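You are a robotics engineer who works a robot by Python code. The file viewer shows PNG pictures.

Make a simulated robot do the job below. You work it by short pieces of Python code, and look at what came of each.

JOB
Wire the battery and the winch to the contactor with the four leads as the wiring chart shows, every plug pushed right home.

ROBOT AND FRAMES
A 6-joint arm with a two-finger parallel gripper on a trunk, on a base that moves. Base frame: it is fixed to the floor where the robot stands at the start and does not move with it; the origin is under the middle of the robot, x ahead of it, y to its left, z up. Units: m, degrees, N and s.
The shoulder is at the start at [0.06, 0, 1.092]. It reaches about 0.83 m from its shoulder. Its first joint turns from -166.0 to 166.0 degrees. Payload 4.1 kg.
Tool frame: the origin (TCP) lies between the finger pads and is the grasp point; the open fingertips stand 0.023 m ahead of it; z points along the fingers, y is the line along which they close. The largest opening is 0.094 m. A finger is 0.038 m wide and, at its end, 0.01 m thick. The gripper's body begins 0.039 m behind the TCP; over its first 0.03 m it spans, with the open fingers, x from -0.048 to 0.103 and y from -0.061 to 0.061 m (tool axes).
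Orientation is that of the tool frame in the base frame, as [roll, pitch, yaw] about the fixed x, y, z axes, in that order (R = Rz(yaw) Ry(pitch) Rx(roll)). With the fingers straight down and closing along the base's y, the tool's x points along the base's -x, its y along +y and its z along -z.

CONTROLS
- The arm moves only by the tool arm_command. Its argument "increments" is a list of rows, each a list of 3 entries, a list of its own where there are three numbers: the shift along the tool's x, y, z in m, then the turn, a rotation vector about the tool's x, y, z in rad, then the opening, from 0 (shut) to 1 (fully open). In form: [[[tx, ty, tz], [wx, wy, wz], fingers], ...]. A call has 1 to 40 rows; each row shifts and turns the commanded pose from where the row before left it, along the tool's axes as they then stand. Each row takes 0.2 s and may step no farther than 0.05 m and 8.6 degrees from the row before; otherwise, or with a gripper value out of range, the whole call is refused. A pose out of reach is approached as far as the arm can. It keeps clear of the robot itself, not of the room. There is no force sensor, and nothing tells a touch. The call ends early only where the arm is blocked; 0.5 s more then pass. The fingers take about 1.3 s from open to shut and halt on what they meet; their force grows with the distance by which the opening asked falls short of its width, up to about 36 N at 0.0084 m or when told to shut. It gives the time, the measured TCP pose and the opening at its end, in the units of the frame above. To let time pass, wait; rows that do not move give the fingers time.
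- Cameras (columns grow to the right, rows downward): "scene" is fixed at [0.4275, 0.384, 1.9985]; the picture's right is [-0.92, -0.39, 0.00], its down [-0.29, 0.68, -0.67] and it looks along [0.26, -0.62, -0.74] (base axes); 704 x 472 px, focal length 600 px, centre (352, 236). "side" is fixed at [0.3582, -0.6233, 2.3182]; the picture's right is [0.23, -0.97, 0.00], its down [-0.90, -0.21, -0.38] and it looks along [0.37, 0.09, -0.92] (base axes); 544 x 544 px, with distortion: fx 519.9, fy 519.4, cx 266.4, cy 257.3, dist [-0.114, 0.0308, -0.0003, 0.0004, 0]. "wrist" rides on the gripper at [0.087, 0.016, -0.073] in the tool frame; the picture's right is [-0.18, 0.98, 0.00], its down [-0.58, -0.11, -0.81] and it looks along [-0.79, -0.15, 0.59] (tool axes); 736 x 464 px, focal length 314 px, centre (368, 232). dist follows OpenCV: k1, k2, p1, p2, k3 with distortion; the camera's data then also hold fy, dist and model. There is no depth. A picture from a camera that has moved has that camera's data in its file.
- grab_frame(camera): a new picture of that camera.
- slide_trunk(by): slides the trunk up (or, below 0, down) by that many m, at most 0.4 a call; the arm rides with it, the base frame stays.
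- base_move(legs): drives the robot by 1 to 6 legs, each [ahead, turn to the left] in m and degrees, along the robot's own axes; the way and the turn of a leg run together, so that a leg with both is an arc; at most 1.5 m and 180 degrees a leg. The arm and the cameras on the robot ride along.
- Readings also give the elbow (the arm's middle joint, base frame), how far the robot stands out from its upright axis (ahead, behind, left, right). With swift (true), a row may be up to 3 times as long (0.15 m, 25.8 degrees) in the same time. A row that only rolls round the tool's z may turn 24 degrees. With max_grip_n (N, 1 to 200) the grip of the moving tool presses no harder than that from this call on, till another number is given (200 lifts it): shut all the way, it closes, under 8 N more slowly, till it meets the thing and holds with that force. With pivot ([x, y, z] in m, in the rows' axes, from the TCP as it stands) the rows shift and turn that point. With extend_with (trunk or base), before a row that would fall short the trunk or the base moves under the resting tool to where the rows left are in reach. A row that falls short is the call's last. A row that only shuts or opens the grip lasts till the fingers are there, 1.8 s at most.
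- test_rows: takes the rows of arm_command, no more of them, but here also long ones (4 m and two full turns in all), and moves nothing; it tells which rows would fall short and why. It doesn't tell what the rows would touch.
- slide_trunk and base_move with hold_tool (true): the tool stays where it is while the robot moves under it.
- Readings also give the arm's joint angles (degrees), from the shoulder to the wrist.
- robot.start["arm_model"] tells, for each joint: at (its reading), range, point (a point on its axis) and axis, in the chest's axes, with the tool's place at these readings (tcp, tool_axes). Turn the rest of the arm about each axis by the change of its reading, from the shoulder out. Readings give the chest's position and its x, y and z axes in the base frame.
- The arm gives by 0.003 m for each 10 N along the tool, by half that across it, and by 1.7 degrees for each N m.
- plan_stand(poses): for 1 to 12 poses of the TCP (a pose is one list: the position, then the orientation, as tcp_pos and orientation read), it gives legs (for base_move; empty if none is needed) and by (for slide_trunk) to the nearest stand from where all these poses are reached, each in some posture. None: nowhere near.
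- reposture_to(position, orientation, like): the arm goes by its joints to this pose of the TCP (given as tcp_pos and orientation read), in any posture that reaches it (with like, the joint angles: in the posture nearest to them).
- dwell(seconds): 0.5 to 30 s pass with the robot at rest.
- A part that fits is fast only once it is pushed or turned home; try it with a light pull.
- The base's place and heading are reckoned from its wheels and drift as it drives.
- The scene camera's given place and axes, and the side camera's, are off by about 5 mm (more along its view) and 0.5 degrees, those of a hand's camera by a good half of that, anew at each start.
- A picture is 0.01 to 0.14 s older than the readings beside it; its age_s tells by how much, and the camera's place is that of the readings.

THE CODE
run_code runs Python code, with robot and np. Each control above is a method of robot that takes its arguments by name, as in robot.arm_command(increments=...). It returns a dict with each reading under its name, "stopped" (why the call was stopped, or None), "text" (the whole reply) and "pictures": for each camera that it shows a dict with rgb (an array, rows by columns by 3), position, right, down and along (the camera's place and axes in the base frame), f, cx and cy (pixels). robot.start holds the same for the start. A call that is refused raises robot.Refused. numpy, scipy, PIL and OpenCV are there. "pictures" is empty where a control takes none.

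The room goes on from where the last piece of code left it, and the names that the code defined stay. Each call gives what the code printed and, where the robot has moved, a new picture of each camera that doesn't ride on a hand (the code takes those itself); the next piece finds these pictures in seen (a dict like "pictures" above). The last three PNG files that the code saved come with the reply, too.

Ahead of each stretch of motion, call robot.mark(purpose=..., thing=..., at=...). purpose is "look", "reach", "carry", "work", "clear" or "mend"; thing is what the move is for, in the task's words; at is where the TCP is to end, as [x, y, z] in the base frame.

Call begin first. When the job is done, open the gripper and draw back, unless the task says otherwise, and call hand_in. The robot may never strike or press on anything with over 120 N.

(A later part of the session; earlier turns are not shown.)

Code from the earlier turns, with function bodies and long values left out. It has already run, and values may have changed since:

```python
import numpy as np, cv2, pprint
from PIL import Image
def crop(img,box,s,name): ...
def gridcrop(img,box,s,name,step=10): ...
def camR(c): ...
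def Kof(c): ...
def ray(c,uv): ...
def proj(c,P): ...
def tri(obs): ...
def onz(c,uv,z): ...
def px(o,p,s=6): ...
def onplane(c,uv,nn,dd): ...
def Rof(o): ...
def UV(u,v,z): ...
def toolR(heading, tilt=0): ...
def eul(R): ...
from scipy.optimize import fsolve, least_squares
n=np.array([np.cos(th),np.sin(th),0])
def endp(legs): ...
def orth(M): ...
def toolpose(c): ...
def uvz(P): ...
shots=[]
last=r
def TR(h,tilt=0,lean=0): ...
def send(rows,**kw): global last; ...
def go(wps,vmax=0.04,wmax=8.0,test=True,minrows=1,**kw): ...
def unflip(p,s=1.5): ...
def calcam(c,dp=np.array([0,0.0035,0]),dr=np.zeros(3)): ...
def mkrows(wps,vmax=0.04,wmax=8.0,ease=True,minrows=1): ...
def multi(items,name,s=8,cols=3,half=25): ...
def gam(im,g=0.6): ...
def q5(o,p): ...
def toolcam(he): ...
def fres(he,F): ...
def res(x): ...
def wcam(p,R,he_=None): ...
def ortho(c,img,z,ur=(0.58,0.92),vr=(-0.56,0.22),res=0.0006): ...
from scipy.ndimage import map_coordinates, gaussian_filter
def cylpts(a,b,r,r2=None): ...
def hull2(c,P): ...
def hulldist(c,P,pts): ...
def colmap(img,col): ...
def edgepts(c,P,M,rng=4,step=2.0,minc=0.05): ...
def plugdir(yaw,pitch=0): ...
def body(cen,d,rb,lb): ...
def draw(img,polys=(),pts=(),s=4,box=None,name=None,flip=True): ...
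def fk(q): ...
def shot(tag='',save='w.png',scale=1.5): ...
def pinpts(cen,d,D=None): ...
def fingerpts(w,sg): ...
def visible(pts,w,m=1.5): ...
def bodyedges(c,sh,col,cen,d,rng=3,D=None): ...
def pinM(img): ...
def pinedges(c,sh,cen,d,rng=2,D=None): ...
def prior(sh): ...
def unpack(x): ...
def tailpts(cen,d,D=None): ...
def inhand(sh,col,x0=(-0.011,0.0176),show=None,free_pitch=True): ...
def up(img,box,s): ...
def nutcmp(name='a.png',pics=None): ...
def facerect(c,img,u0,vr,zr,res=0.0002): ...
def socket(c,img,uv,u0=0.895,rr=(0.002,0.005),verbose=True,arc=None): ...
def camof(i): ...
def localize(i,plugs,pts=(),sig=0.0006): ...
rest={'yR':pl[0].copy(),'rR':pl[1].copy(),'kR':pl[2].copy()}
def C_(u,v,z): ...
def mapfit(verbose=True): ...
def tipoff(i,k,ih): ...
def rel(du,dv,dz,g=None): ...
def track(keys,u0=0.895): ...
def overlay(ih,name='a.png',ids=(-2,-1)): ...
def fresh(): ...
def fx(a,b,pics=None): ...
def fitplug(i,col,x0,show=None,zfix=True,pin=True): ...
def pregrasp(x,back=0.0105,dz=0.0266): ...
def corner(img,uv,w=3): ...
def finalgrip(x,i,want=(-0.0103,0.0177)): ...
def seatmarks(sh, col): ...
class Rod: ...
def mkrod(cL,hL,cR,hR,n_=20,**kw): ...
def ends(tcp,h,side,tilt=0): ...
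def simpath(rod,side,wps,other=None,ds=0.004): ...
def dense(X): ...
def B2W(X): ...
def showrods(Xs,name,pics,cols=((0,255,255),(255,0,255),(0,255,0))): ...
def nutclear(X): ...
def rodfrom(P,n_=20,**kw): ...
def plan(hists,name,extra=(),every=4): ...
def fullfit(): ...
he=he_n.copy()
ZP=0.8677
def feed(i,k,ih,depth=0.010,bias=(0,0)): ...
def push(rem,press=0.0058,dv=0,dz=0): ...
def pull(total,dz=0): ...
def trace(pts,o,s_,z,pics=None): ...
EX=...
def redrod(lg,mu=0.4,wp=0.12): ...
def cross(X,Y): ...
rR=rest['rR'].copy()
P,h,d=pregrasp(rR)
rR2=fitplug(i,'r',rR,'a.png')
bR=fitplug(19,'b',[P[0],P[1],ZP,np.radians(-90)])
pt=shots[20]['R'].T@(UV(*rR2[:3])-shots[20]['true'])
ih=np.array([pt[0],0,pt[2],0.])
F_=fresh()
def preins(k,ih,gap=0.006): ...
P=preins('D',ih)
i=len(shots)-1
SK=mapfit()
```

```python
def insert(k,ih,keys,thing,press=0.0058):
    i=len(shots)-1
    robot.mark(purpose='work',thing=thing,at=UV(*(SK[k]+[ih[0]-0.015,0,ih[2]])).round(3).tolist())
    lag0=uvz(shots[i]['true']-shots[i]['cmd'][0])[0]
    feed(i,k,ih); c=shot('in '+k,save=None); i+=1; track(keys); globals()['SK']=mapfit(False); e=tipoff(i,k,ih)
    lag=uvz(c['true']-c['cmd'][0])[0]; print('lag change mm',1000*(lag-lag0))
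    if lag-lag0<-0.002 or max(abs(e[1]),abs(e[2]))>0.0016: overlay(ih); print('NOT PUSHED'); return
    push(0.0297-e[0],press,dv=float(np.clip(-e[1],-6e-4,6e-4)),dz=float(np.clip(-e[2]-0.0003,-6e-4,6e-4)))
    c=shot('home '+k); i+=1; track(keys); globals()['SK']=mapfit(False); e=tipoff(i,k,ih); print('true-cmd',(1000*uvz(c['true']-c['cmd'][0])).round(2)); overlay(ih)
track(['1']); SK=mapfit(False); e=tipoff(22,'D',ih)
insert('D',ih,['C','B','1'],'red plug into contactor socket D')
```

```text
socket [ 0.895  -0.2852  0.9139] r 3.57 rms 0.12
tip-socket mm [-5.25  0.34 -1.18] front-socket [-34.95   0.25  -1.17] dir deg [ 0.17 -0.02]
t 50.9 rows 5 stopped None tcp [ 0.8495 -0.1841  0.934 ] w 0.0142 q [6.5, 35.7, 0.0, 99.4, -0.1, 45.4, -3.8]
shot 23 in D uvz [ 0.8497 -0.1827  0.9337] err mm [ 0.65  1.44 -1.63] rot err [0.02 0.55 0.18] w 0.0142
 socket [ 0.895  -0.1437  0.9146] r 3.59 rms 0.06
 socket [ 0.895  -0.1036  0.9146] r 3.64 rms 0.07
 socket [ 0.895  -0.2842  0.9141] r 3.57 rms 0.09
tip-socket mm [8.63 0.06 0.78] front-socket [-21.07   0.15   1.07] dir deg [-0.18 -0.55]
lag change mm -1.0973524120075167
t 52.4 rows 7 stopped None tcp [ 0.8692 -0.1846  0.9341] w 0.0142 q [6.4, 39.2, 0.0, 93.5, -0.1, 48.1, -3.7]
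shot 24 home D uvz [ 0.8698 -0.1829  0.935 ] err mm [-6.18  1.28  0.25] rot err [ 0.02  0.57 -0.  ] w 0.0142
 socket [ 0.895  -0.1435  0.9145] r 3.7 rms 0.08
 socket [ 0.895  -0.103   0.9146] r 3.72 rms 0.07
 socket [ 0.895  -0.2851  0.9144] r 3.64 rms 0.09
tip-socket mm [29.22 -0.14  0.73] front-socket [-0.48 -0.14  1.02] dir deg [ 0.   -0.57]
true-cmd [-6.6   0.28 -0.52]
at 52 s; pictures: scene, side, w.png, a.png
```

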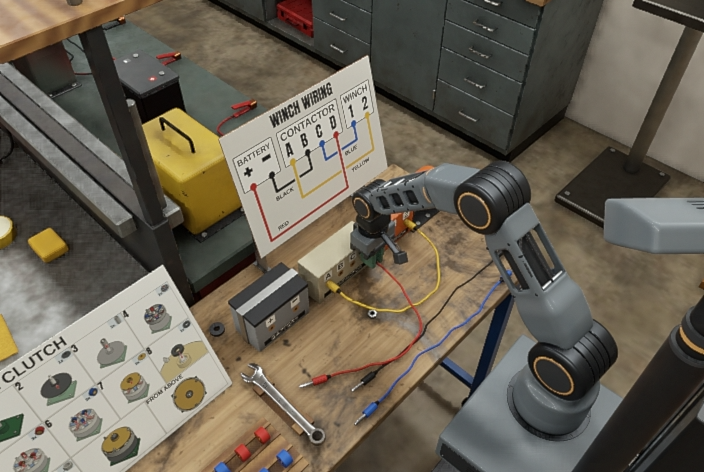

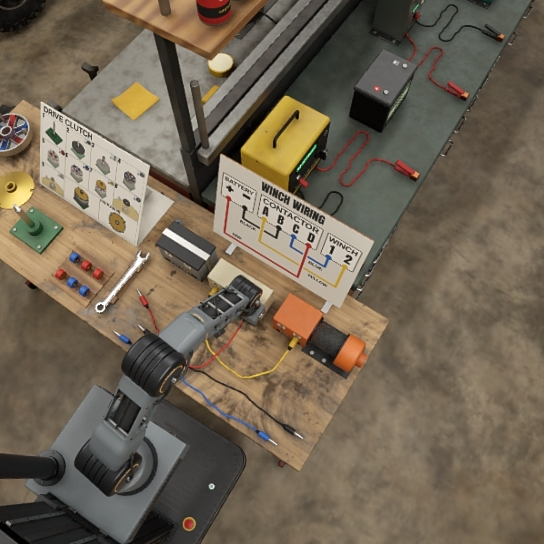

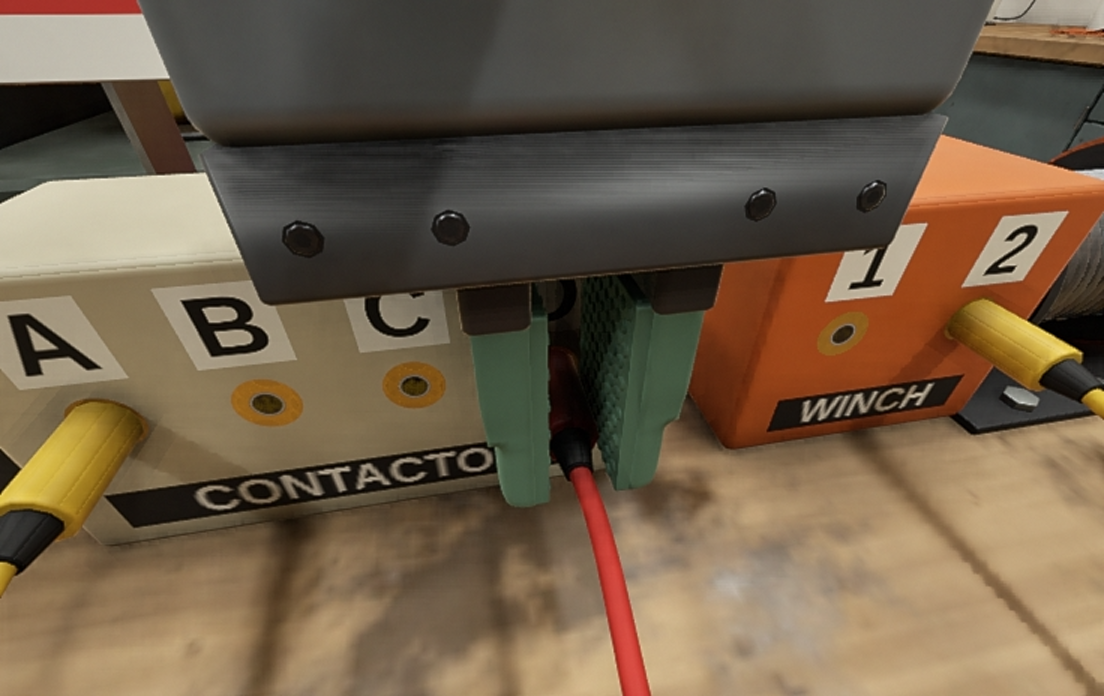

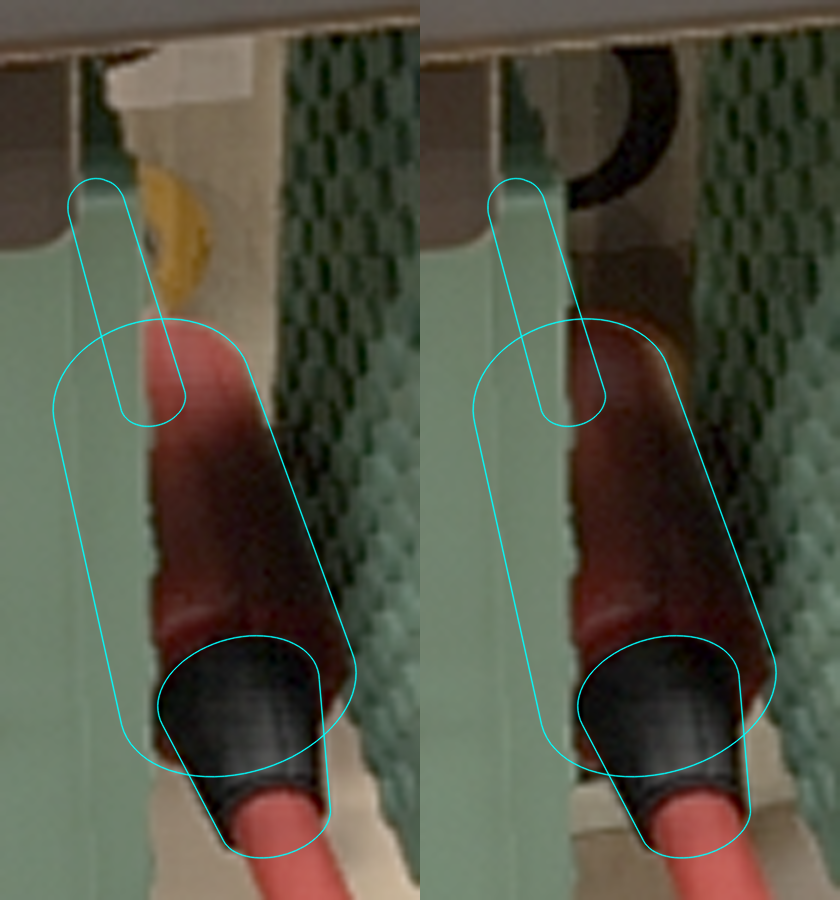

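```python
def pullcheck(k,ih,keys,over=0.0033,dz=0):
    c=shots[-1]; lag=uvz(c['true']-c['cmd'][0])[0]
    pull(over-lag,dz); c=shot('pull '+k,save=None); i=len(shots)-1; track(keys); globals()['SK']=mapfit(False); e=tipoff(i,k,ih); print('true-cmd',(1000*uvz(c['true']-c['cmd'][0])).round(2)); overlay(ih)
pullcheck('D',ih,['C','B','1'],dz=-0.0003)
F_=fresh(); gridcrop(F_['scene']['rgb'],(280,290,460,430),6,'b.png'); gridcrop(F_['side']['rgb'],(100,270,200,360),10,'c.png')
```

```text
t 53.3 rows 4 stopped None tcp [ 0.8694 -0.184   0.9338] w 0.0142 q [6.5, 38.2, 0.0, 95.1, -0.1, 46.4, -3.9]
shot 25 pull D uvz [ 0.8694 -0.1829  0.933 ] err mm [ 3.28  1.25 -1.4 ] rot err [-0.03 -0.27  0.05] w 0.0142
 socket [ 0.895  -0.1433  0.9143] r 3.67 rms 0.07
 socket [ 0.895  -0.1029  0.9144] r 3.71 rms 0.08
 socket [ 0.895  -0.2847  0.9138] r 3.62 rms 0.11
tip-socket mm [29.18 -0.16  0.87] front-socket [-0.52 -0.13  0.73] dir deg [-0.05  0.27]
true-cmd [ 3.04  0.32 -0.89]
at 53 s; pictures: scene, side, a.png, b.png, c.png
```

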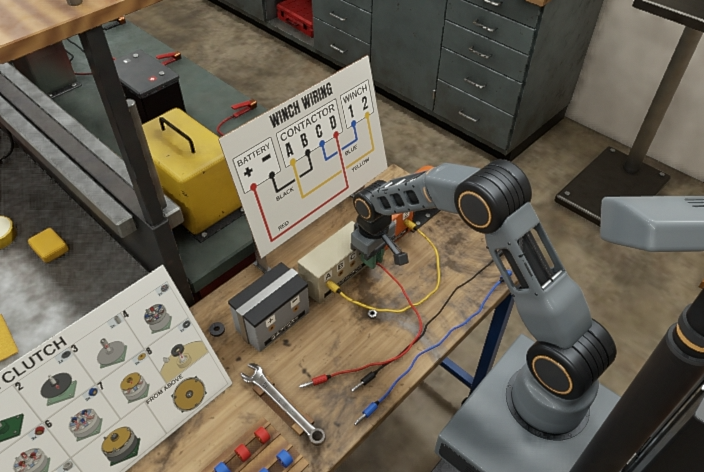

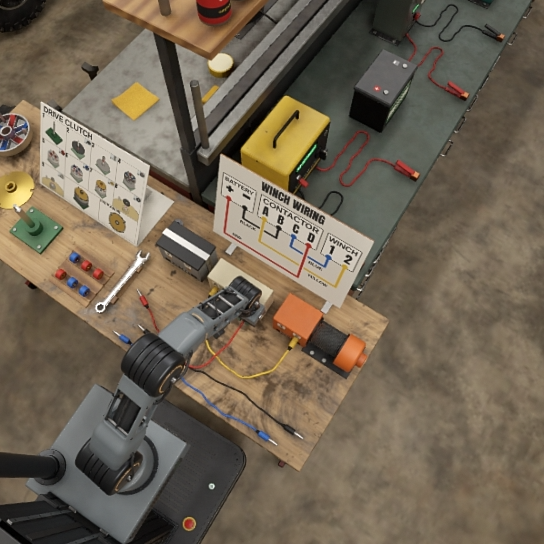

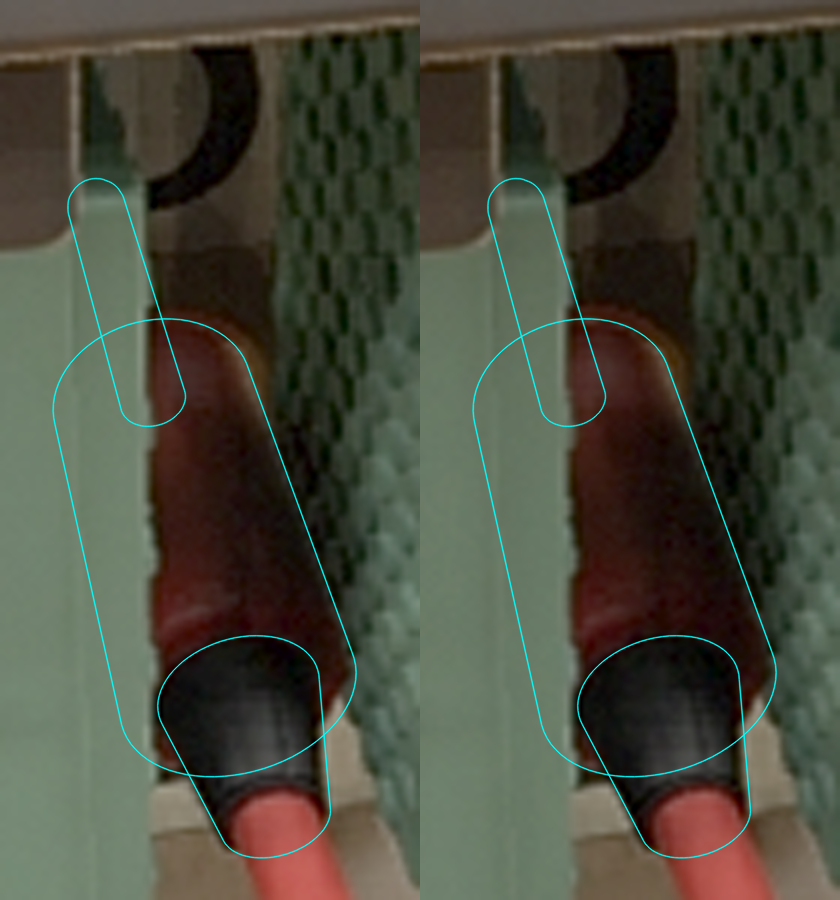

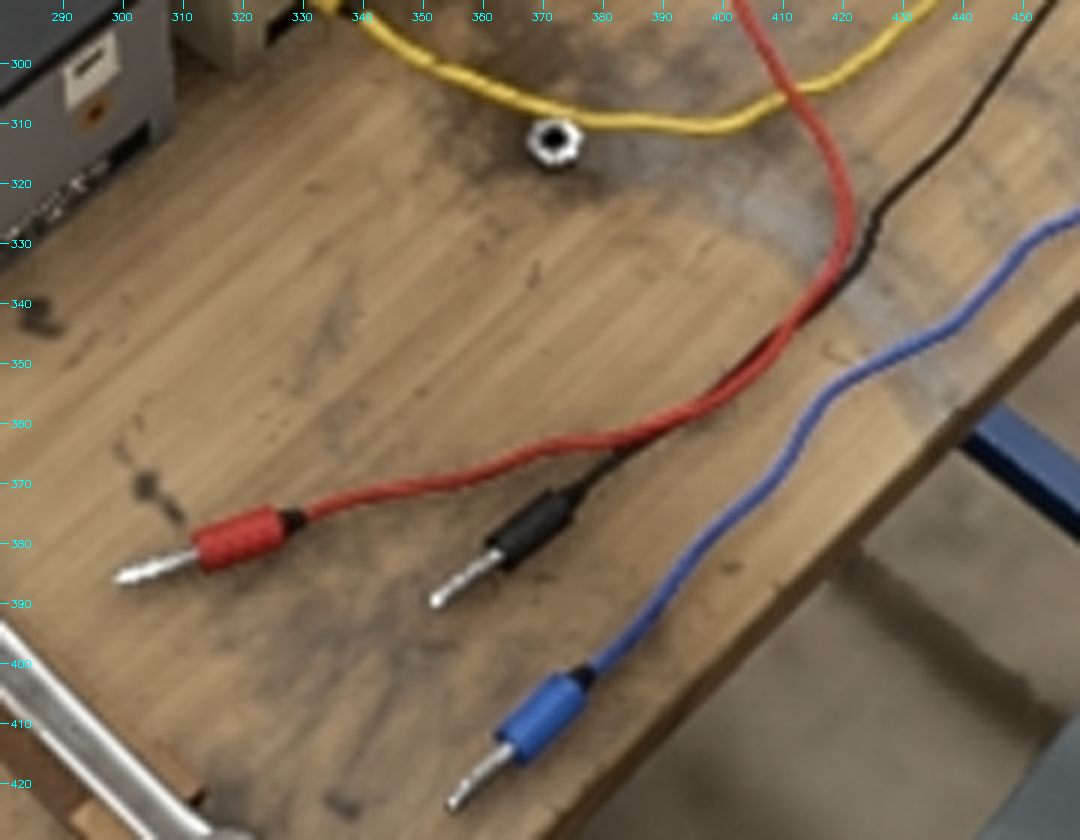

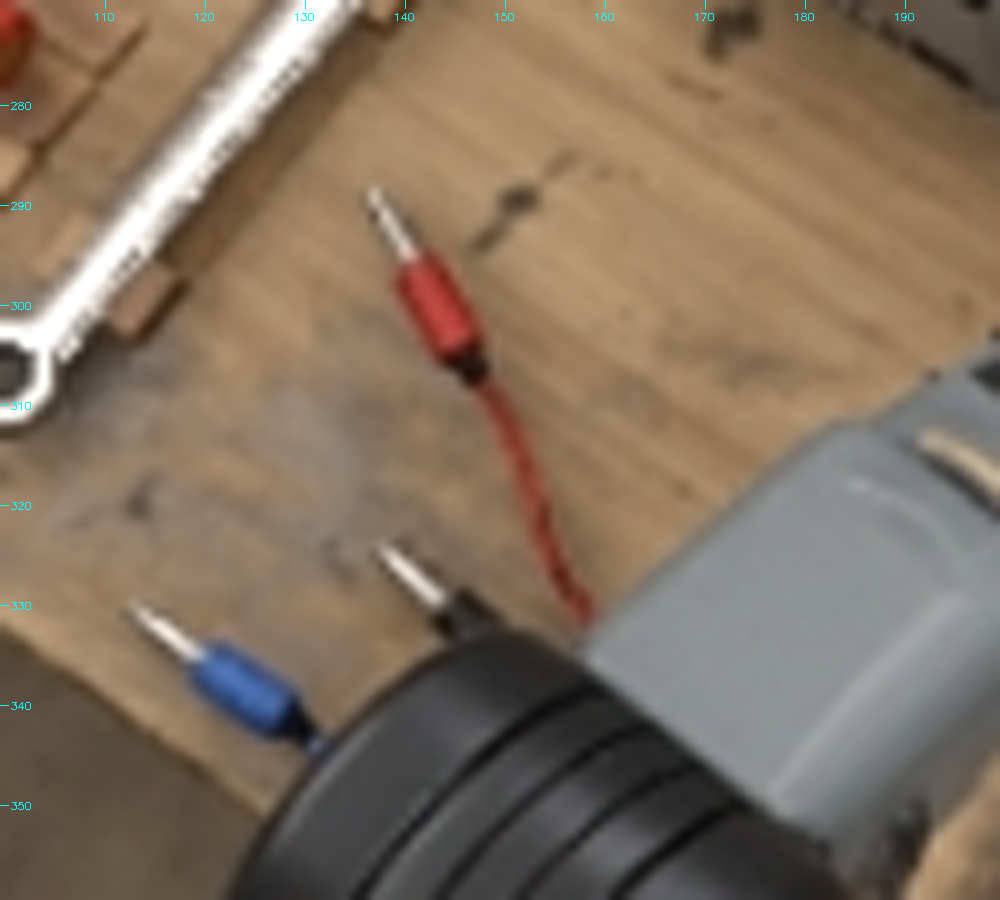

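```python
rc=fx(px((280,290),(238,539),6),px((100,270),(438,305),10)); rt=fx(px((280,290),(115,579),6),px((100,270),(370,187),10))
rL=np.array([rc[0],rc[1],ZP,np.arctan2(*(rt-rc)[[1,0]])]); print(rc,rt,np.degrees(rL[3]))
def release(k,thing,g=0.30):
    robot.mark(purpose='clear',thing=thing,at=UV(0.86,SK[k][1],0.968).round(3).tolist())
    send([rel(0.002,0,0,0.0),rel(0,0,0,g)])
release('D','red plug in contactor socket D')
P,h,d=pregrasp(rL)
robot.mark(purpose='reach',thing='red lead, left plug',at=UV(*(P-[0,0,0.009])).round(3).tolist())
DC=np.array([0.0005,0.001,-0.0003])
go([(C_(0.862,-0.182,0.966),TR(0),0.30),(C_(0.815,-0.08,0.985),TR(22),0.42),(C_(*(P-0.025*d+[0,0,0.06])),TR(h-5),0.42),(C_(*(P+[0,0,0.018])),TR(h),0.42),(C_(*P),TR(h),0.42)],vmax=0.04)
c=shot('round rL'); i=len(shots)-1
rL2=fitplug(i,'r',rL,'a.png')
```

```text
[0.75363855 0.10618258 0.86712282] [0.77202491 0.14632629 0.86820552] 65.39158201502089
t 54.3 rows 2 stopped None tcp [ 0.8693 -0.1842  0.9329] w 0.0286 q [6.4, 38.3, 0.0, 94.9, -0.1, 46.6, -3.8]
test: every row is in reach
t 57.2 rows 12 stopped None tcp [0.747  0.0944 0.8905] w 0.0393 q [-30.9, 37.1, 0.0, 107.2, -0.1, 35.7, -32.0]
shot 26 round rL uvz [0.7475 0.0945 0.8911] err mm [-1.29 -1.11 -3.5 ] rot err [ 0.08 -0.04 -0.16] w 0.0393
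plug [0.7525 0.1055 0.8677] yaw 65.16 in tool [-12.16  -0.22  23.11] yaw in tool -0.39 med 0.24
at 57 s; pictures: scene, side, w.png, a.png
```

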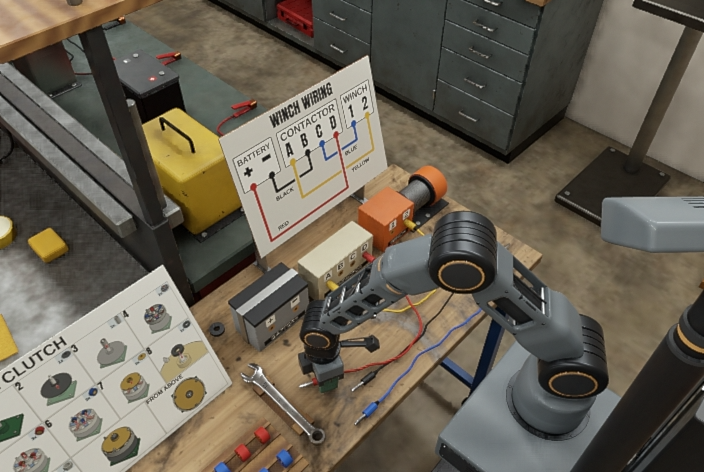

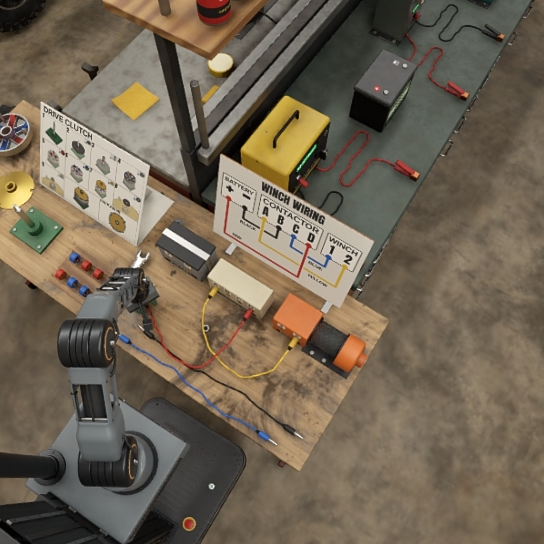

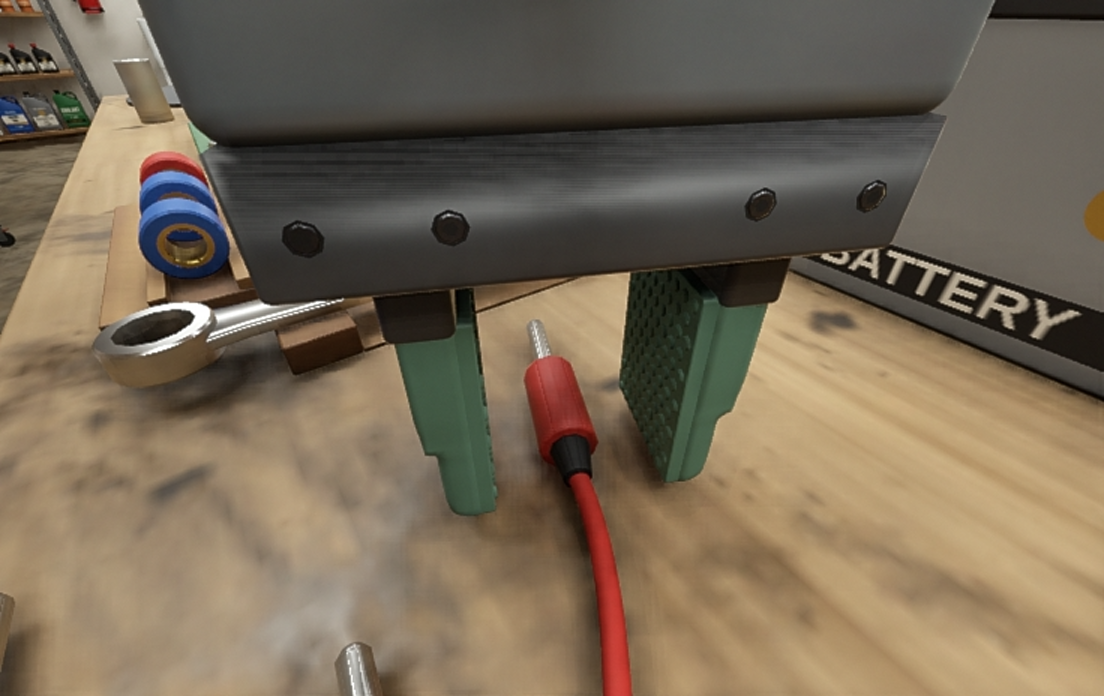

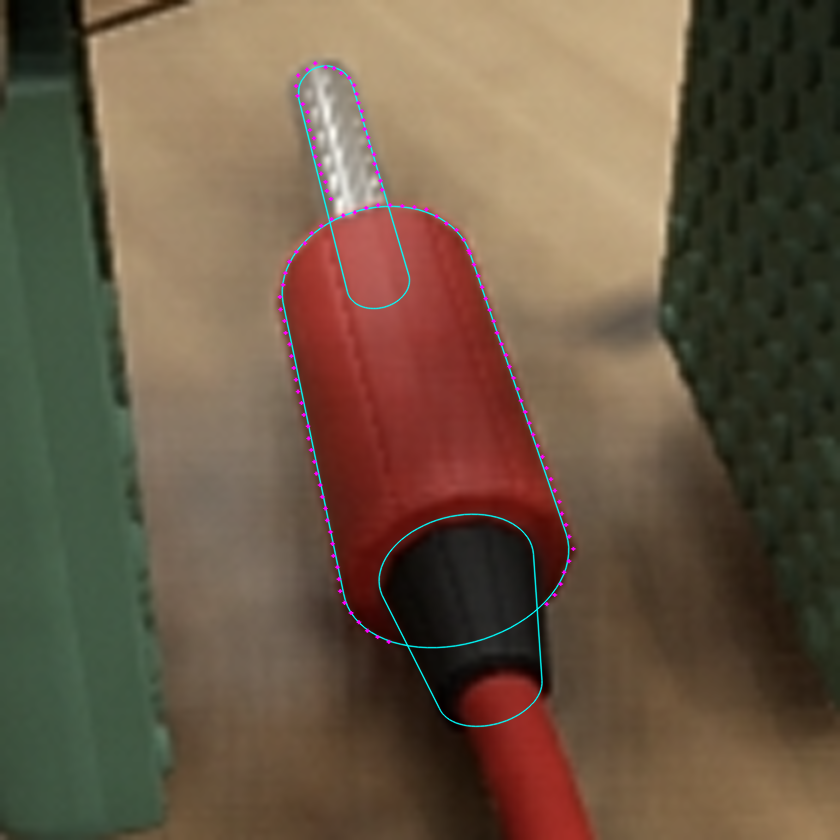

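```python
c=shot('round rL again',save=None); i=len(shots)-1; rL2=fitplug(i,'r',rL2)
for uv in [(900,247),(1000,283),(1100,320),(830,266),(950,316),(1100,378)]: print(uvz(onplane(camof(i),unflip(uv),n,0.895)).round(4))
Image.fromarray(np.vstack([facerect(camof(j),shots[j]['rgb'],0.895,(-0.02,0.16),(0.85,0.93),0.0002) for j in (15,i)])).save('a.png')
RED1=trace([(143,300),(147,307),(152,316),(158,331),(166,346),(175,357),(186,364),(200,369),(214,362),(230,340),(243,322)],(0.5,0.5),1,[0.868,0.868,0.863,0.863,0.865,0.868,0.868,0.868,0.875,0.9,0.914]); print(RED1.round(3))
d=uvz(plugdir(rL2[3])); cen=rL2[:3]
R0_=[cen+0.015*d,cen-0.025*d]+list(RED1[2:-1])+[[0.8535,-0.1838,0.915],[0.8935,-0.1838,0.915]]
P=preins('+',[-0.0103,0,0.0177])
for lg,nm in ((0.085,'b.png'),(0.11,'c.png')):
    rod=rodfrom(R0_,lg=lg,mu=0.4,wp=0.12); oth={-1:rod.X[-1].copy(),-2:rod.X[-2].copy()}; print('len',rod.l[1:-1].sum())
    h_=simpath(rod,'L',[(0.748,0.096,0.885,65),(0.757,0.097,0.915,56),(0.795,0.103,0.94,18),(0.822,0.106,0.935,2),(*P,0),(0.869,0.1065,0.933,0)],oth)
    print(lg,[round(1000*nutclear(X)) for X in h_[::3]],'umin',rod.X[:,0].min()); plan([h_],nm,EX)
```

```text
shot 27 round rL again uvz [0.7475 0.0945 0.8911] err mm [-1.29 -1.11 -3.5 ] rot err [ 0.08 -0.04 -0.16] w 0.0393
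plug [0.7525 0.1055 0.8677] yaw 65.15 in tool [-12.16  -0.23  23.1 ] yaw in tool -0.4 med 0.24
[0.895  0.0846 0.8877]
[0.895  0.053  0.8866]
[0.895  0.0277 0.8854]
[0.895  0.1058 0.8713]
[0.895  0.0602 0.8699]
[0.895  0.0192 0.8687]
[[ 0.75   0.105  0.868]
 [ 0.74   0.082  0.868]
 [ 0.727  0.054  0.863]
 [ 0.701  0.012  0.863]
 [ 0.679 -0.034  0.865]
 [ 0.667 -0.076  0.868]
 [ 0.669 -0.113  0.868]
 [ 0.679 -0.154  0.868]
 [ 0.717 -0.177  0.875]
 [ 0.789 -0.183  0.9  ]
 [ 0.849 -0.187  0.914]]
len 0.445067965172643
0.085 [82, 81, 80, 78, 74, 70, 65, 60, 54, 48, 43, 40, 37, 35, 32] umin 0.72569447051473
len 0.445067965172643
0.11 [84, 83, 80, 78, 74, 70, 64, 59, 53, 47, 43, 39, 37, 35, 32] umin 0.7265205062354794
at 57 s; pictures: a.png, b.png, c.png
```

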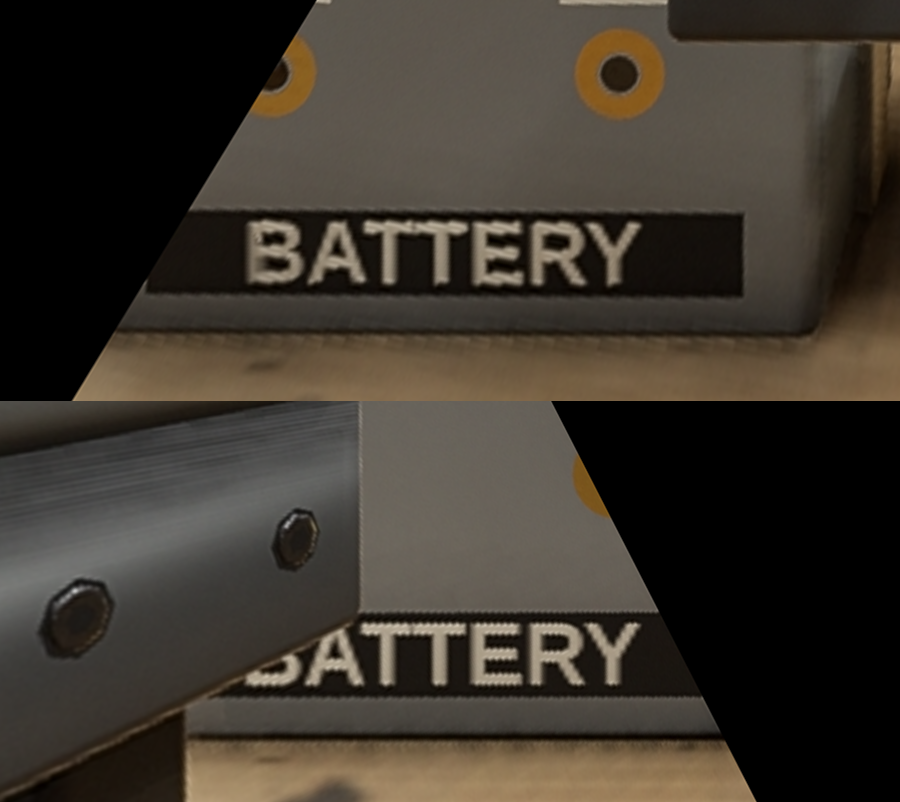

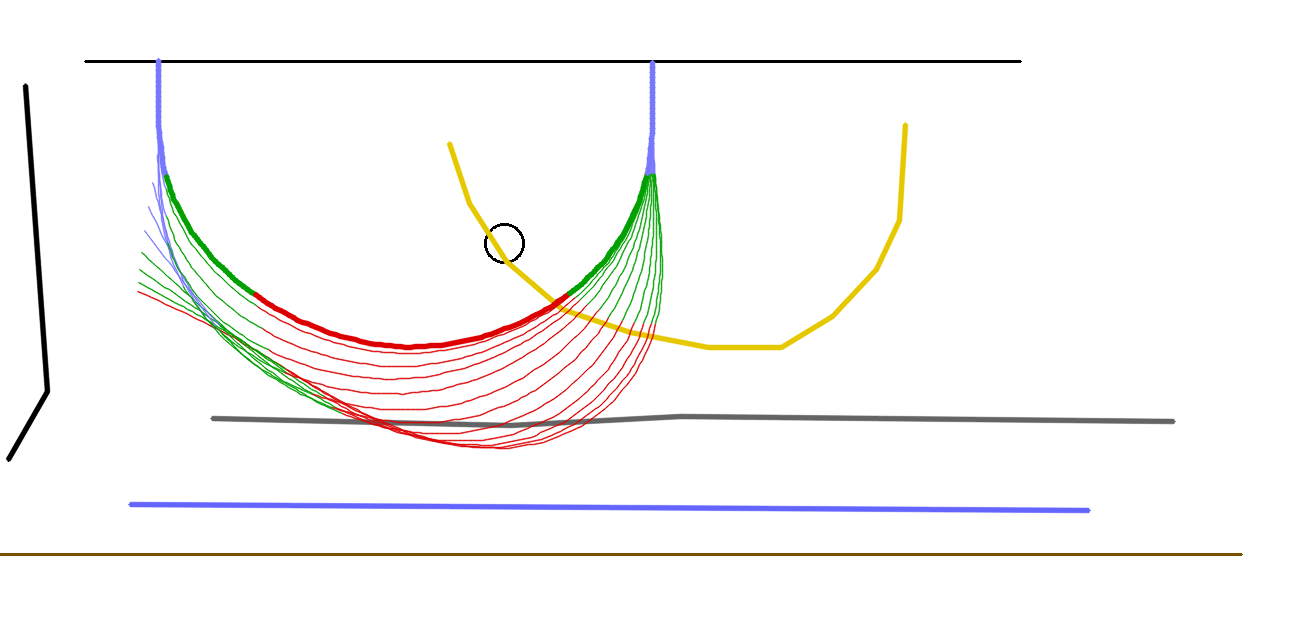

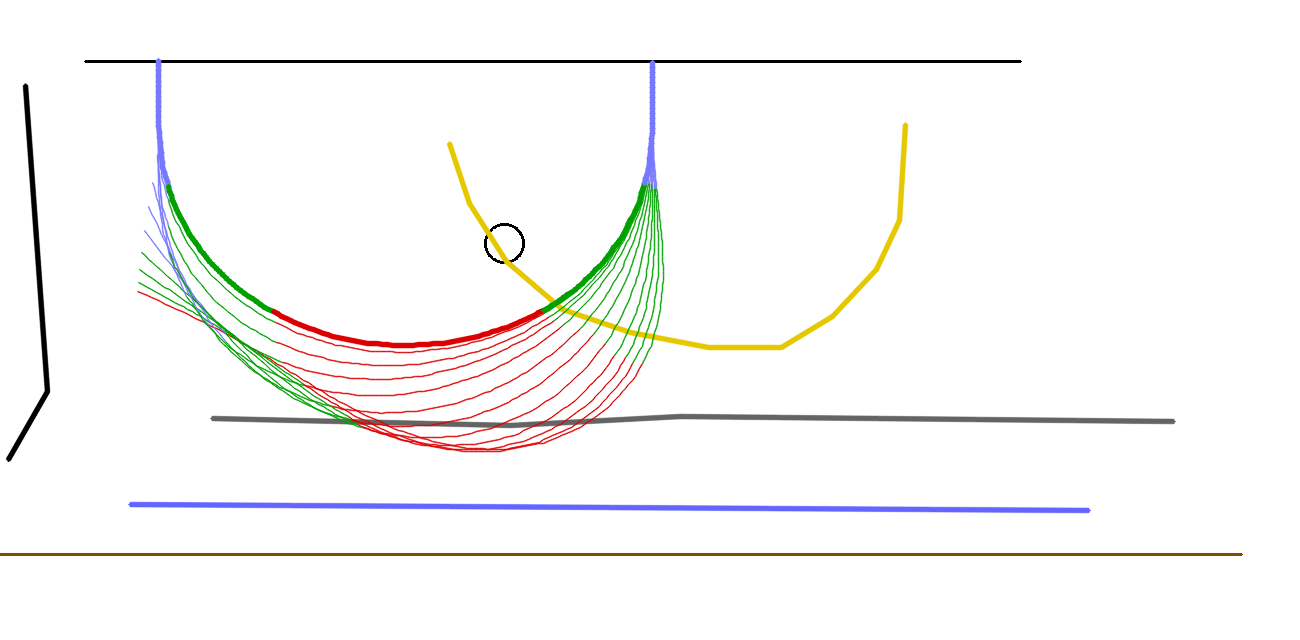

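```python
def seat(i,col,z,x0=-0.0103,fixpitch=False):
    # plug's place along the hand from the front rim and the cone's end in the wrist picture, at the given depth z
    sh=shots[i]; tc=toolcam(he); img=sh['rgb'].astype(float)
    M=colmap(sh['rgb'],col) if col!='k' else -np.log(img.mean(2)+10); Lm=np.log(img.max(2)+15)
    def marks(x,p):
        d=np.array([-np.cos(p),0,-np.sin(p)]); upv=np.array([np.sin(p),0,-np.cos(p)]); cen=np.array([x,0,z]); Y=np.array([0,1.,0])
        return [proj(tc,cen+0.015*d+0.0076*(np.cos(a)*upv+np.sin(a)*Y)) for a in (-0.05,-0.2,-0.35)],[proj(tc,cen-0.025*d+0.0025*(np.cos(a)*upv+np.sin(a)*Y)) for a in (0.4,0.15,-0.1)]
    def edge(Mm,q,sg):
        k=np.arange(-8,8.01,0.1); v=map_coordinates(Mm,[q[1]+k,q[0]+0*k],order=1); g_=sg*(v[15:]-v[:-15]); kk=(k[15:]+k[:-15])/2; j=np.argmax(g_); ww=np.clip(g_-0.6*g_[j],0,None); ww[abs(kk-kk[j])>1.5]=0
        return q[1]+ww@kk/ww.sum()
    x,p=x0,0
    for it in range(3):
        a,b=marks(x,p); fa=np.mean([edge(M,q,-1) for q in a]); fb=np.mean([edge(Lm,q,-1) for q in b])
        f=lambda q:[np.mean(marks(*q)[0],0)[1]-fa,(np.mean(marks(*q)[1],0)[1]-fb)*(0 if fixpitch else 1)+q[1]*(1e3 if fixpitch else 0)]
        x,p=least_squares(f,[x,p],x_scale=1e-3).x
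    print('seat',i,'x',round(x*1000,2),'z',round(z*1000,2),'pitch',np.degrees(p).round(2)); return np.array([x,0,z,p])
for j,cl,z in ((4,'y',0.0177),(5,'y',0.0177),(14,'y',0.0157),(15,'y',0.0157),(20,'r',0.0178),(22,'r',0.0178)): seat(j,cl,z)
finalgrip(rL2,27,want=(-0.0105,0.0180))
c=shot('gripped rL',save=None); i=len(shots)-1
pt=c['R'].T@(UV(*rL2[:3])-prior(c)); print('plug in tool',pt*1000); ih=seat(i,'r',pt[2],pt[0]); overlay(ih,ids=(i,))
Image.fromarray(np.vstack([facerect(camof(j),shots[j]['rgb'],0.895,(-0.02,0.16),(0.85,0.93),0.0002) for j in (15,i)])).save('b.png')
```

```text
seat 4 x -9.78 z 17.7 pitch 0.04
seat 5 x -10.88 z 17.7 pitch 1.8
seat 14 x -12.23 z 15.7 pitch 1.52
seat 15 x -12.32 z 15.7 pitch -0.27
seat 20 x -8.95 z 17.8 pitch -0.49
seat 22 x -9.0 z 17.8 pitch -0.46
final shift [-1.66 -0.23  5.1 ] yaw 0.4
t 58.6 rows 3 stopped None tcp [0.7493 0.0957 0.8856] w 0.0144 q [-31.0, 37.9, 0.0, 106.5, -0.1, 35.5, -31.9]
shot 28 gripped rL uvz [0.7494 0.0959 0.8858] err mm [-0.26 -1.11 -3.73] rot err [ 0.14  0.06 -0.23] w 0.0144
plug in tool [-10.09718413   1.1384762   17.96354348]
seat 28 x -7.68 z 17.96 pitch 0.09
at 59 s; pictures: scene, side, a.png, b.png
```

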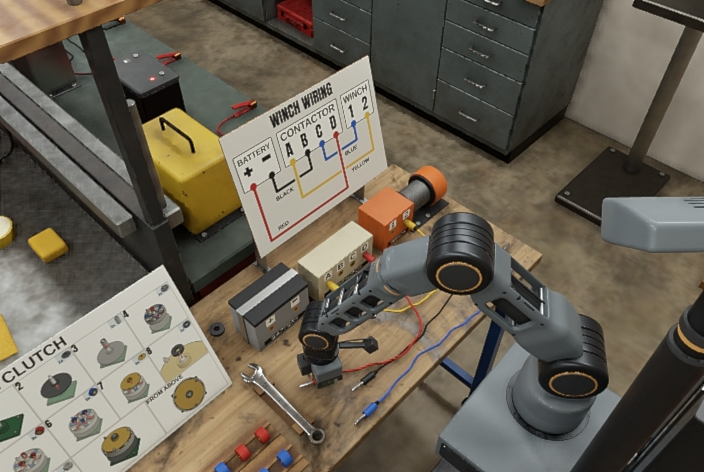

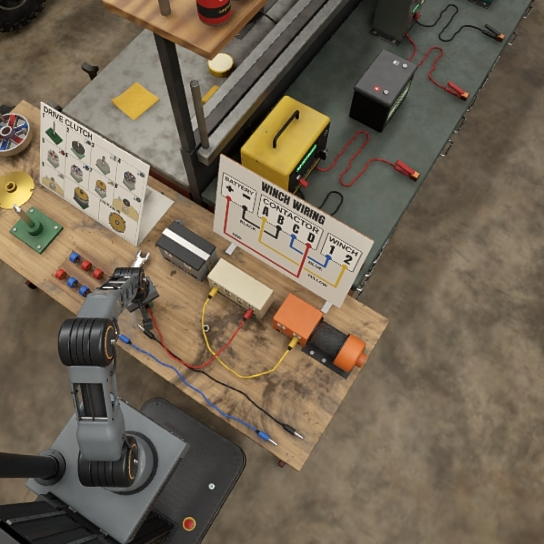

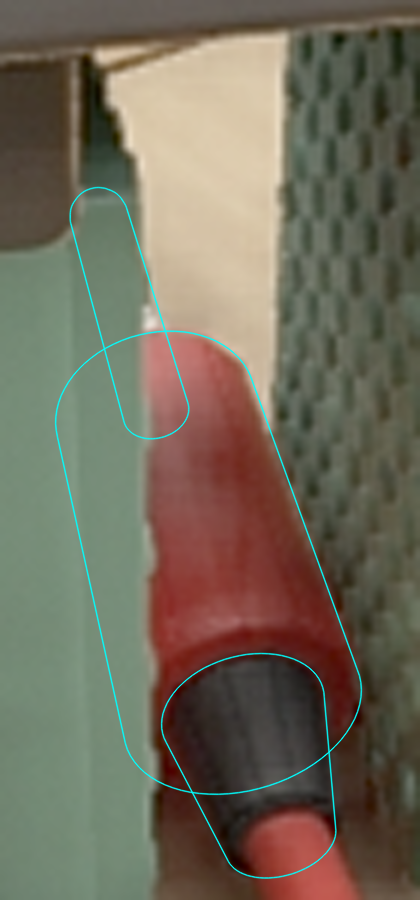

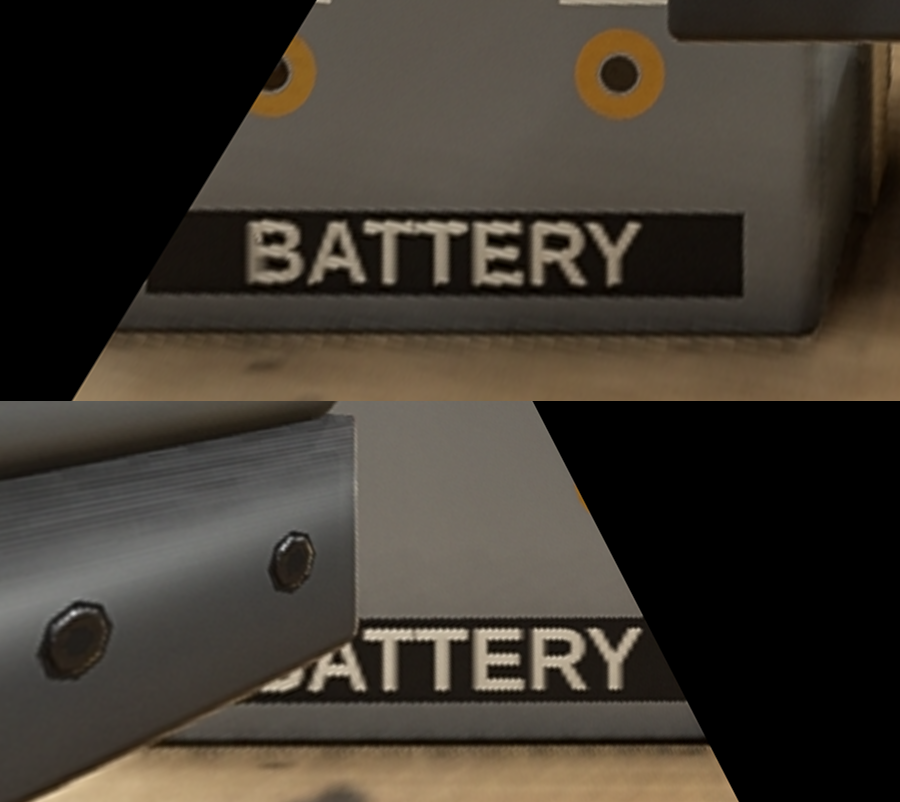

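```python
ih=seat(28,'r',0.0190); P=preins('+',ih); DC=np.array([0.0,-0.0003,-0.002])
robot.mark(purpose='carry',thing='red lead, plug for battery +',at=UV(*P).round(3).tolist())
go([(C_(0.757,0.097,0.915),TR(56),0),(C_(0.795,0.103,0.94),TR(18),0),(C_(*(P+[-0.012,0,0.002])),TR(2),0),(C_(*P),TR(0.15),0)],vmax=0.025)
c=shot('before +'); i=len(shots)-1; ih=seat(i,'r',0.0190); overlay(ih)
Image.fromarray(np.vstack([facerect(camof(j),shots[j]['rgb'],0.8945,(-0.12,0.16),(0.85,0.94),0.00022) for j in (12,15,i)])).save('b.png')
```

```text
seat 28 x -8.87 z 19.0 pitch 1.24
test: every row is in reach
t 61.1 rows 10 stopped None tcp [0.8341 0.1068 0.9341] w 0.0144 q [-26.9, 43.1, 0.0, 85.8, 0.0, 50.9, 29.0]
shot 29 before + uvz [0.8347 0.1079 0.935 ] err mm [-0.24  0.71 -1.12] rot err [-0.05 -0.14 -0.18] w 0.0144
seat 29 x -9.18 z 19.0 pitch 0.8
at 61 s; pictures: scene, side, w.png, a.png, b.png
```

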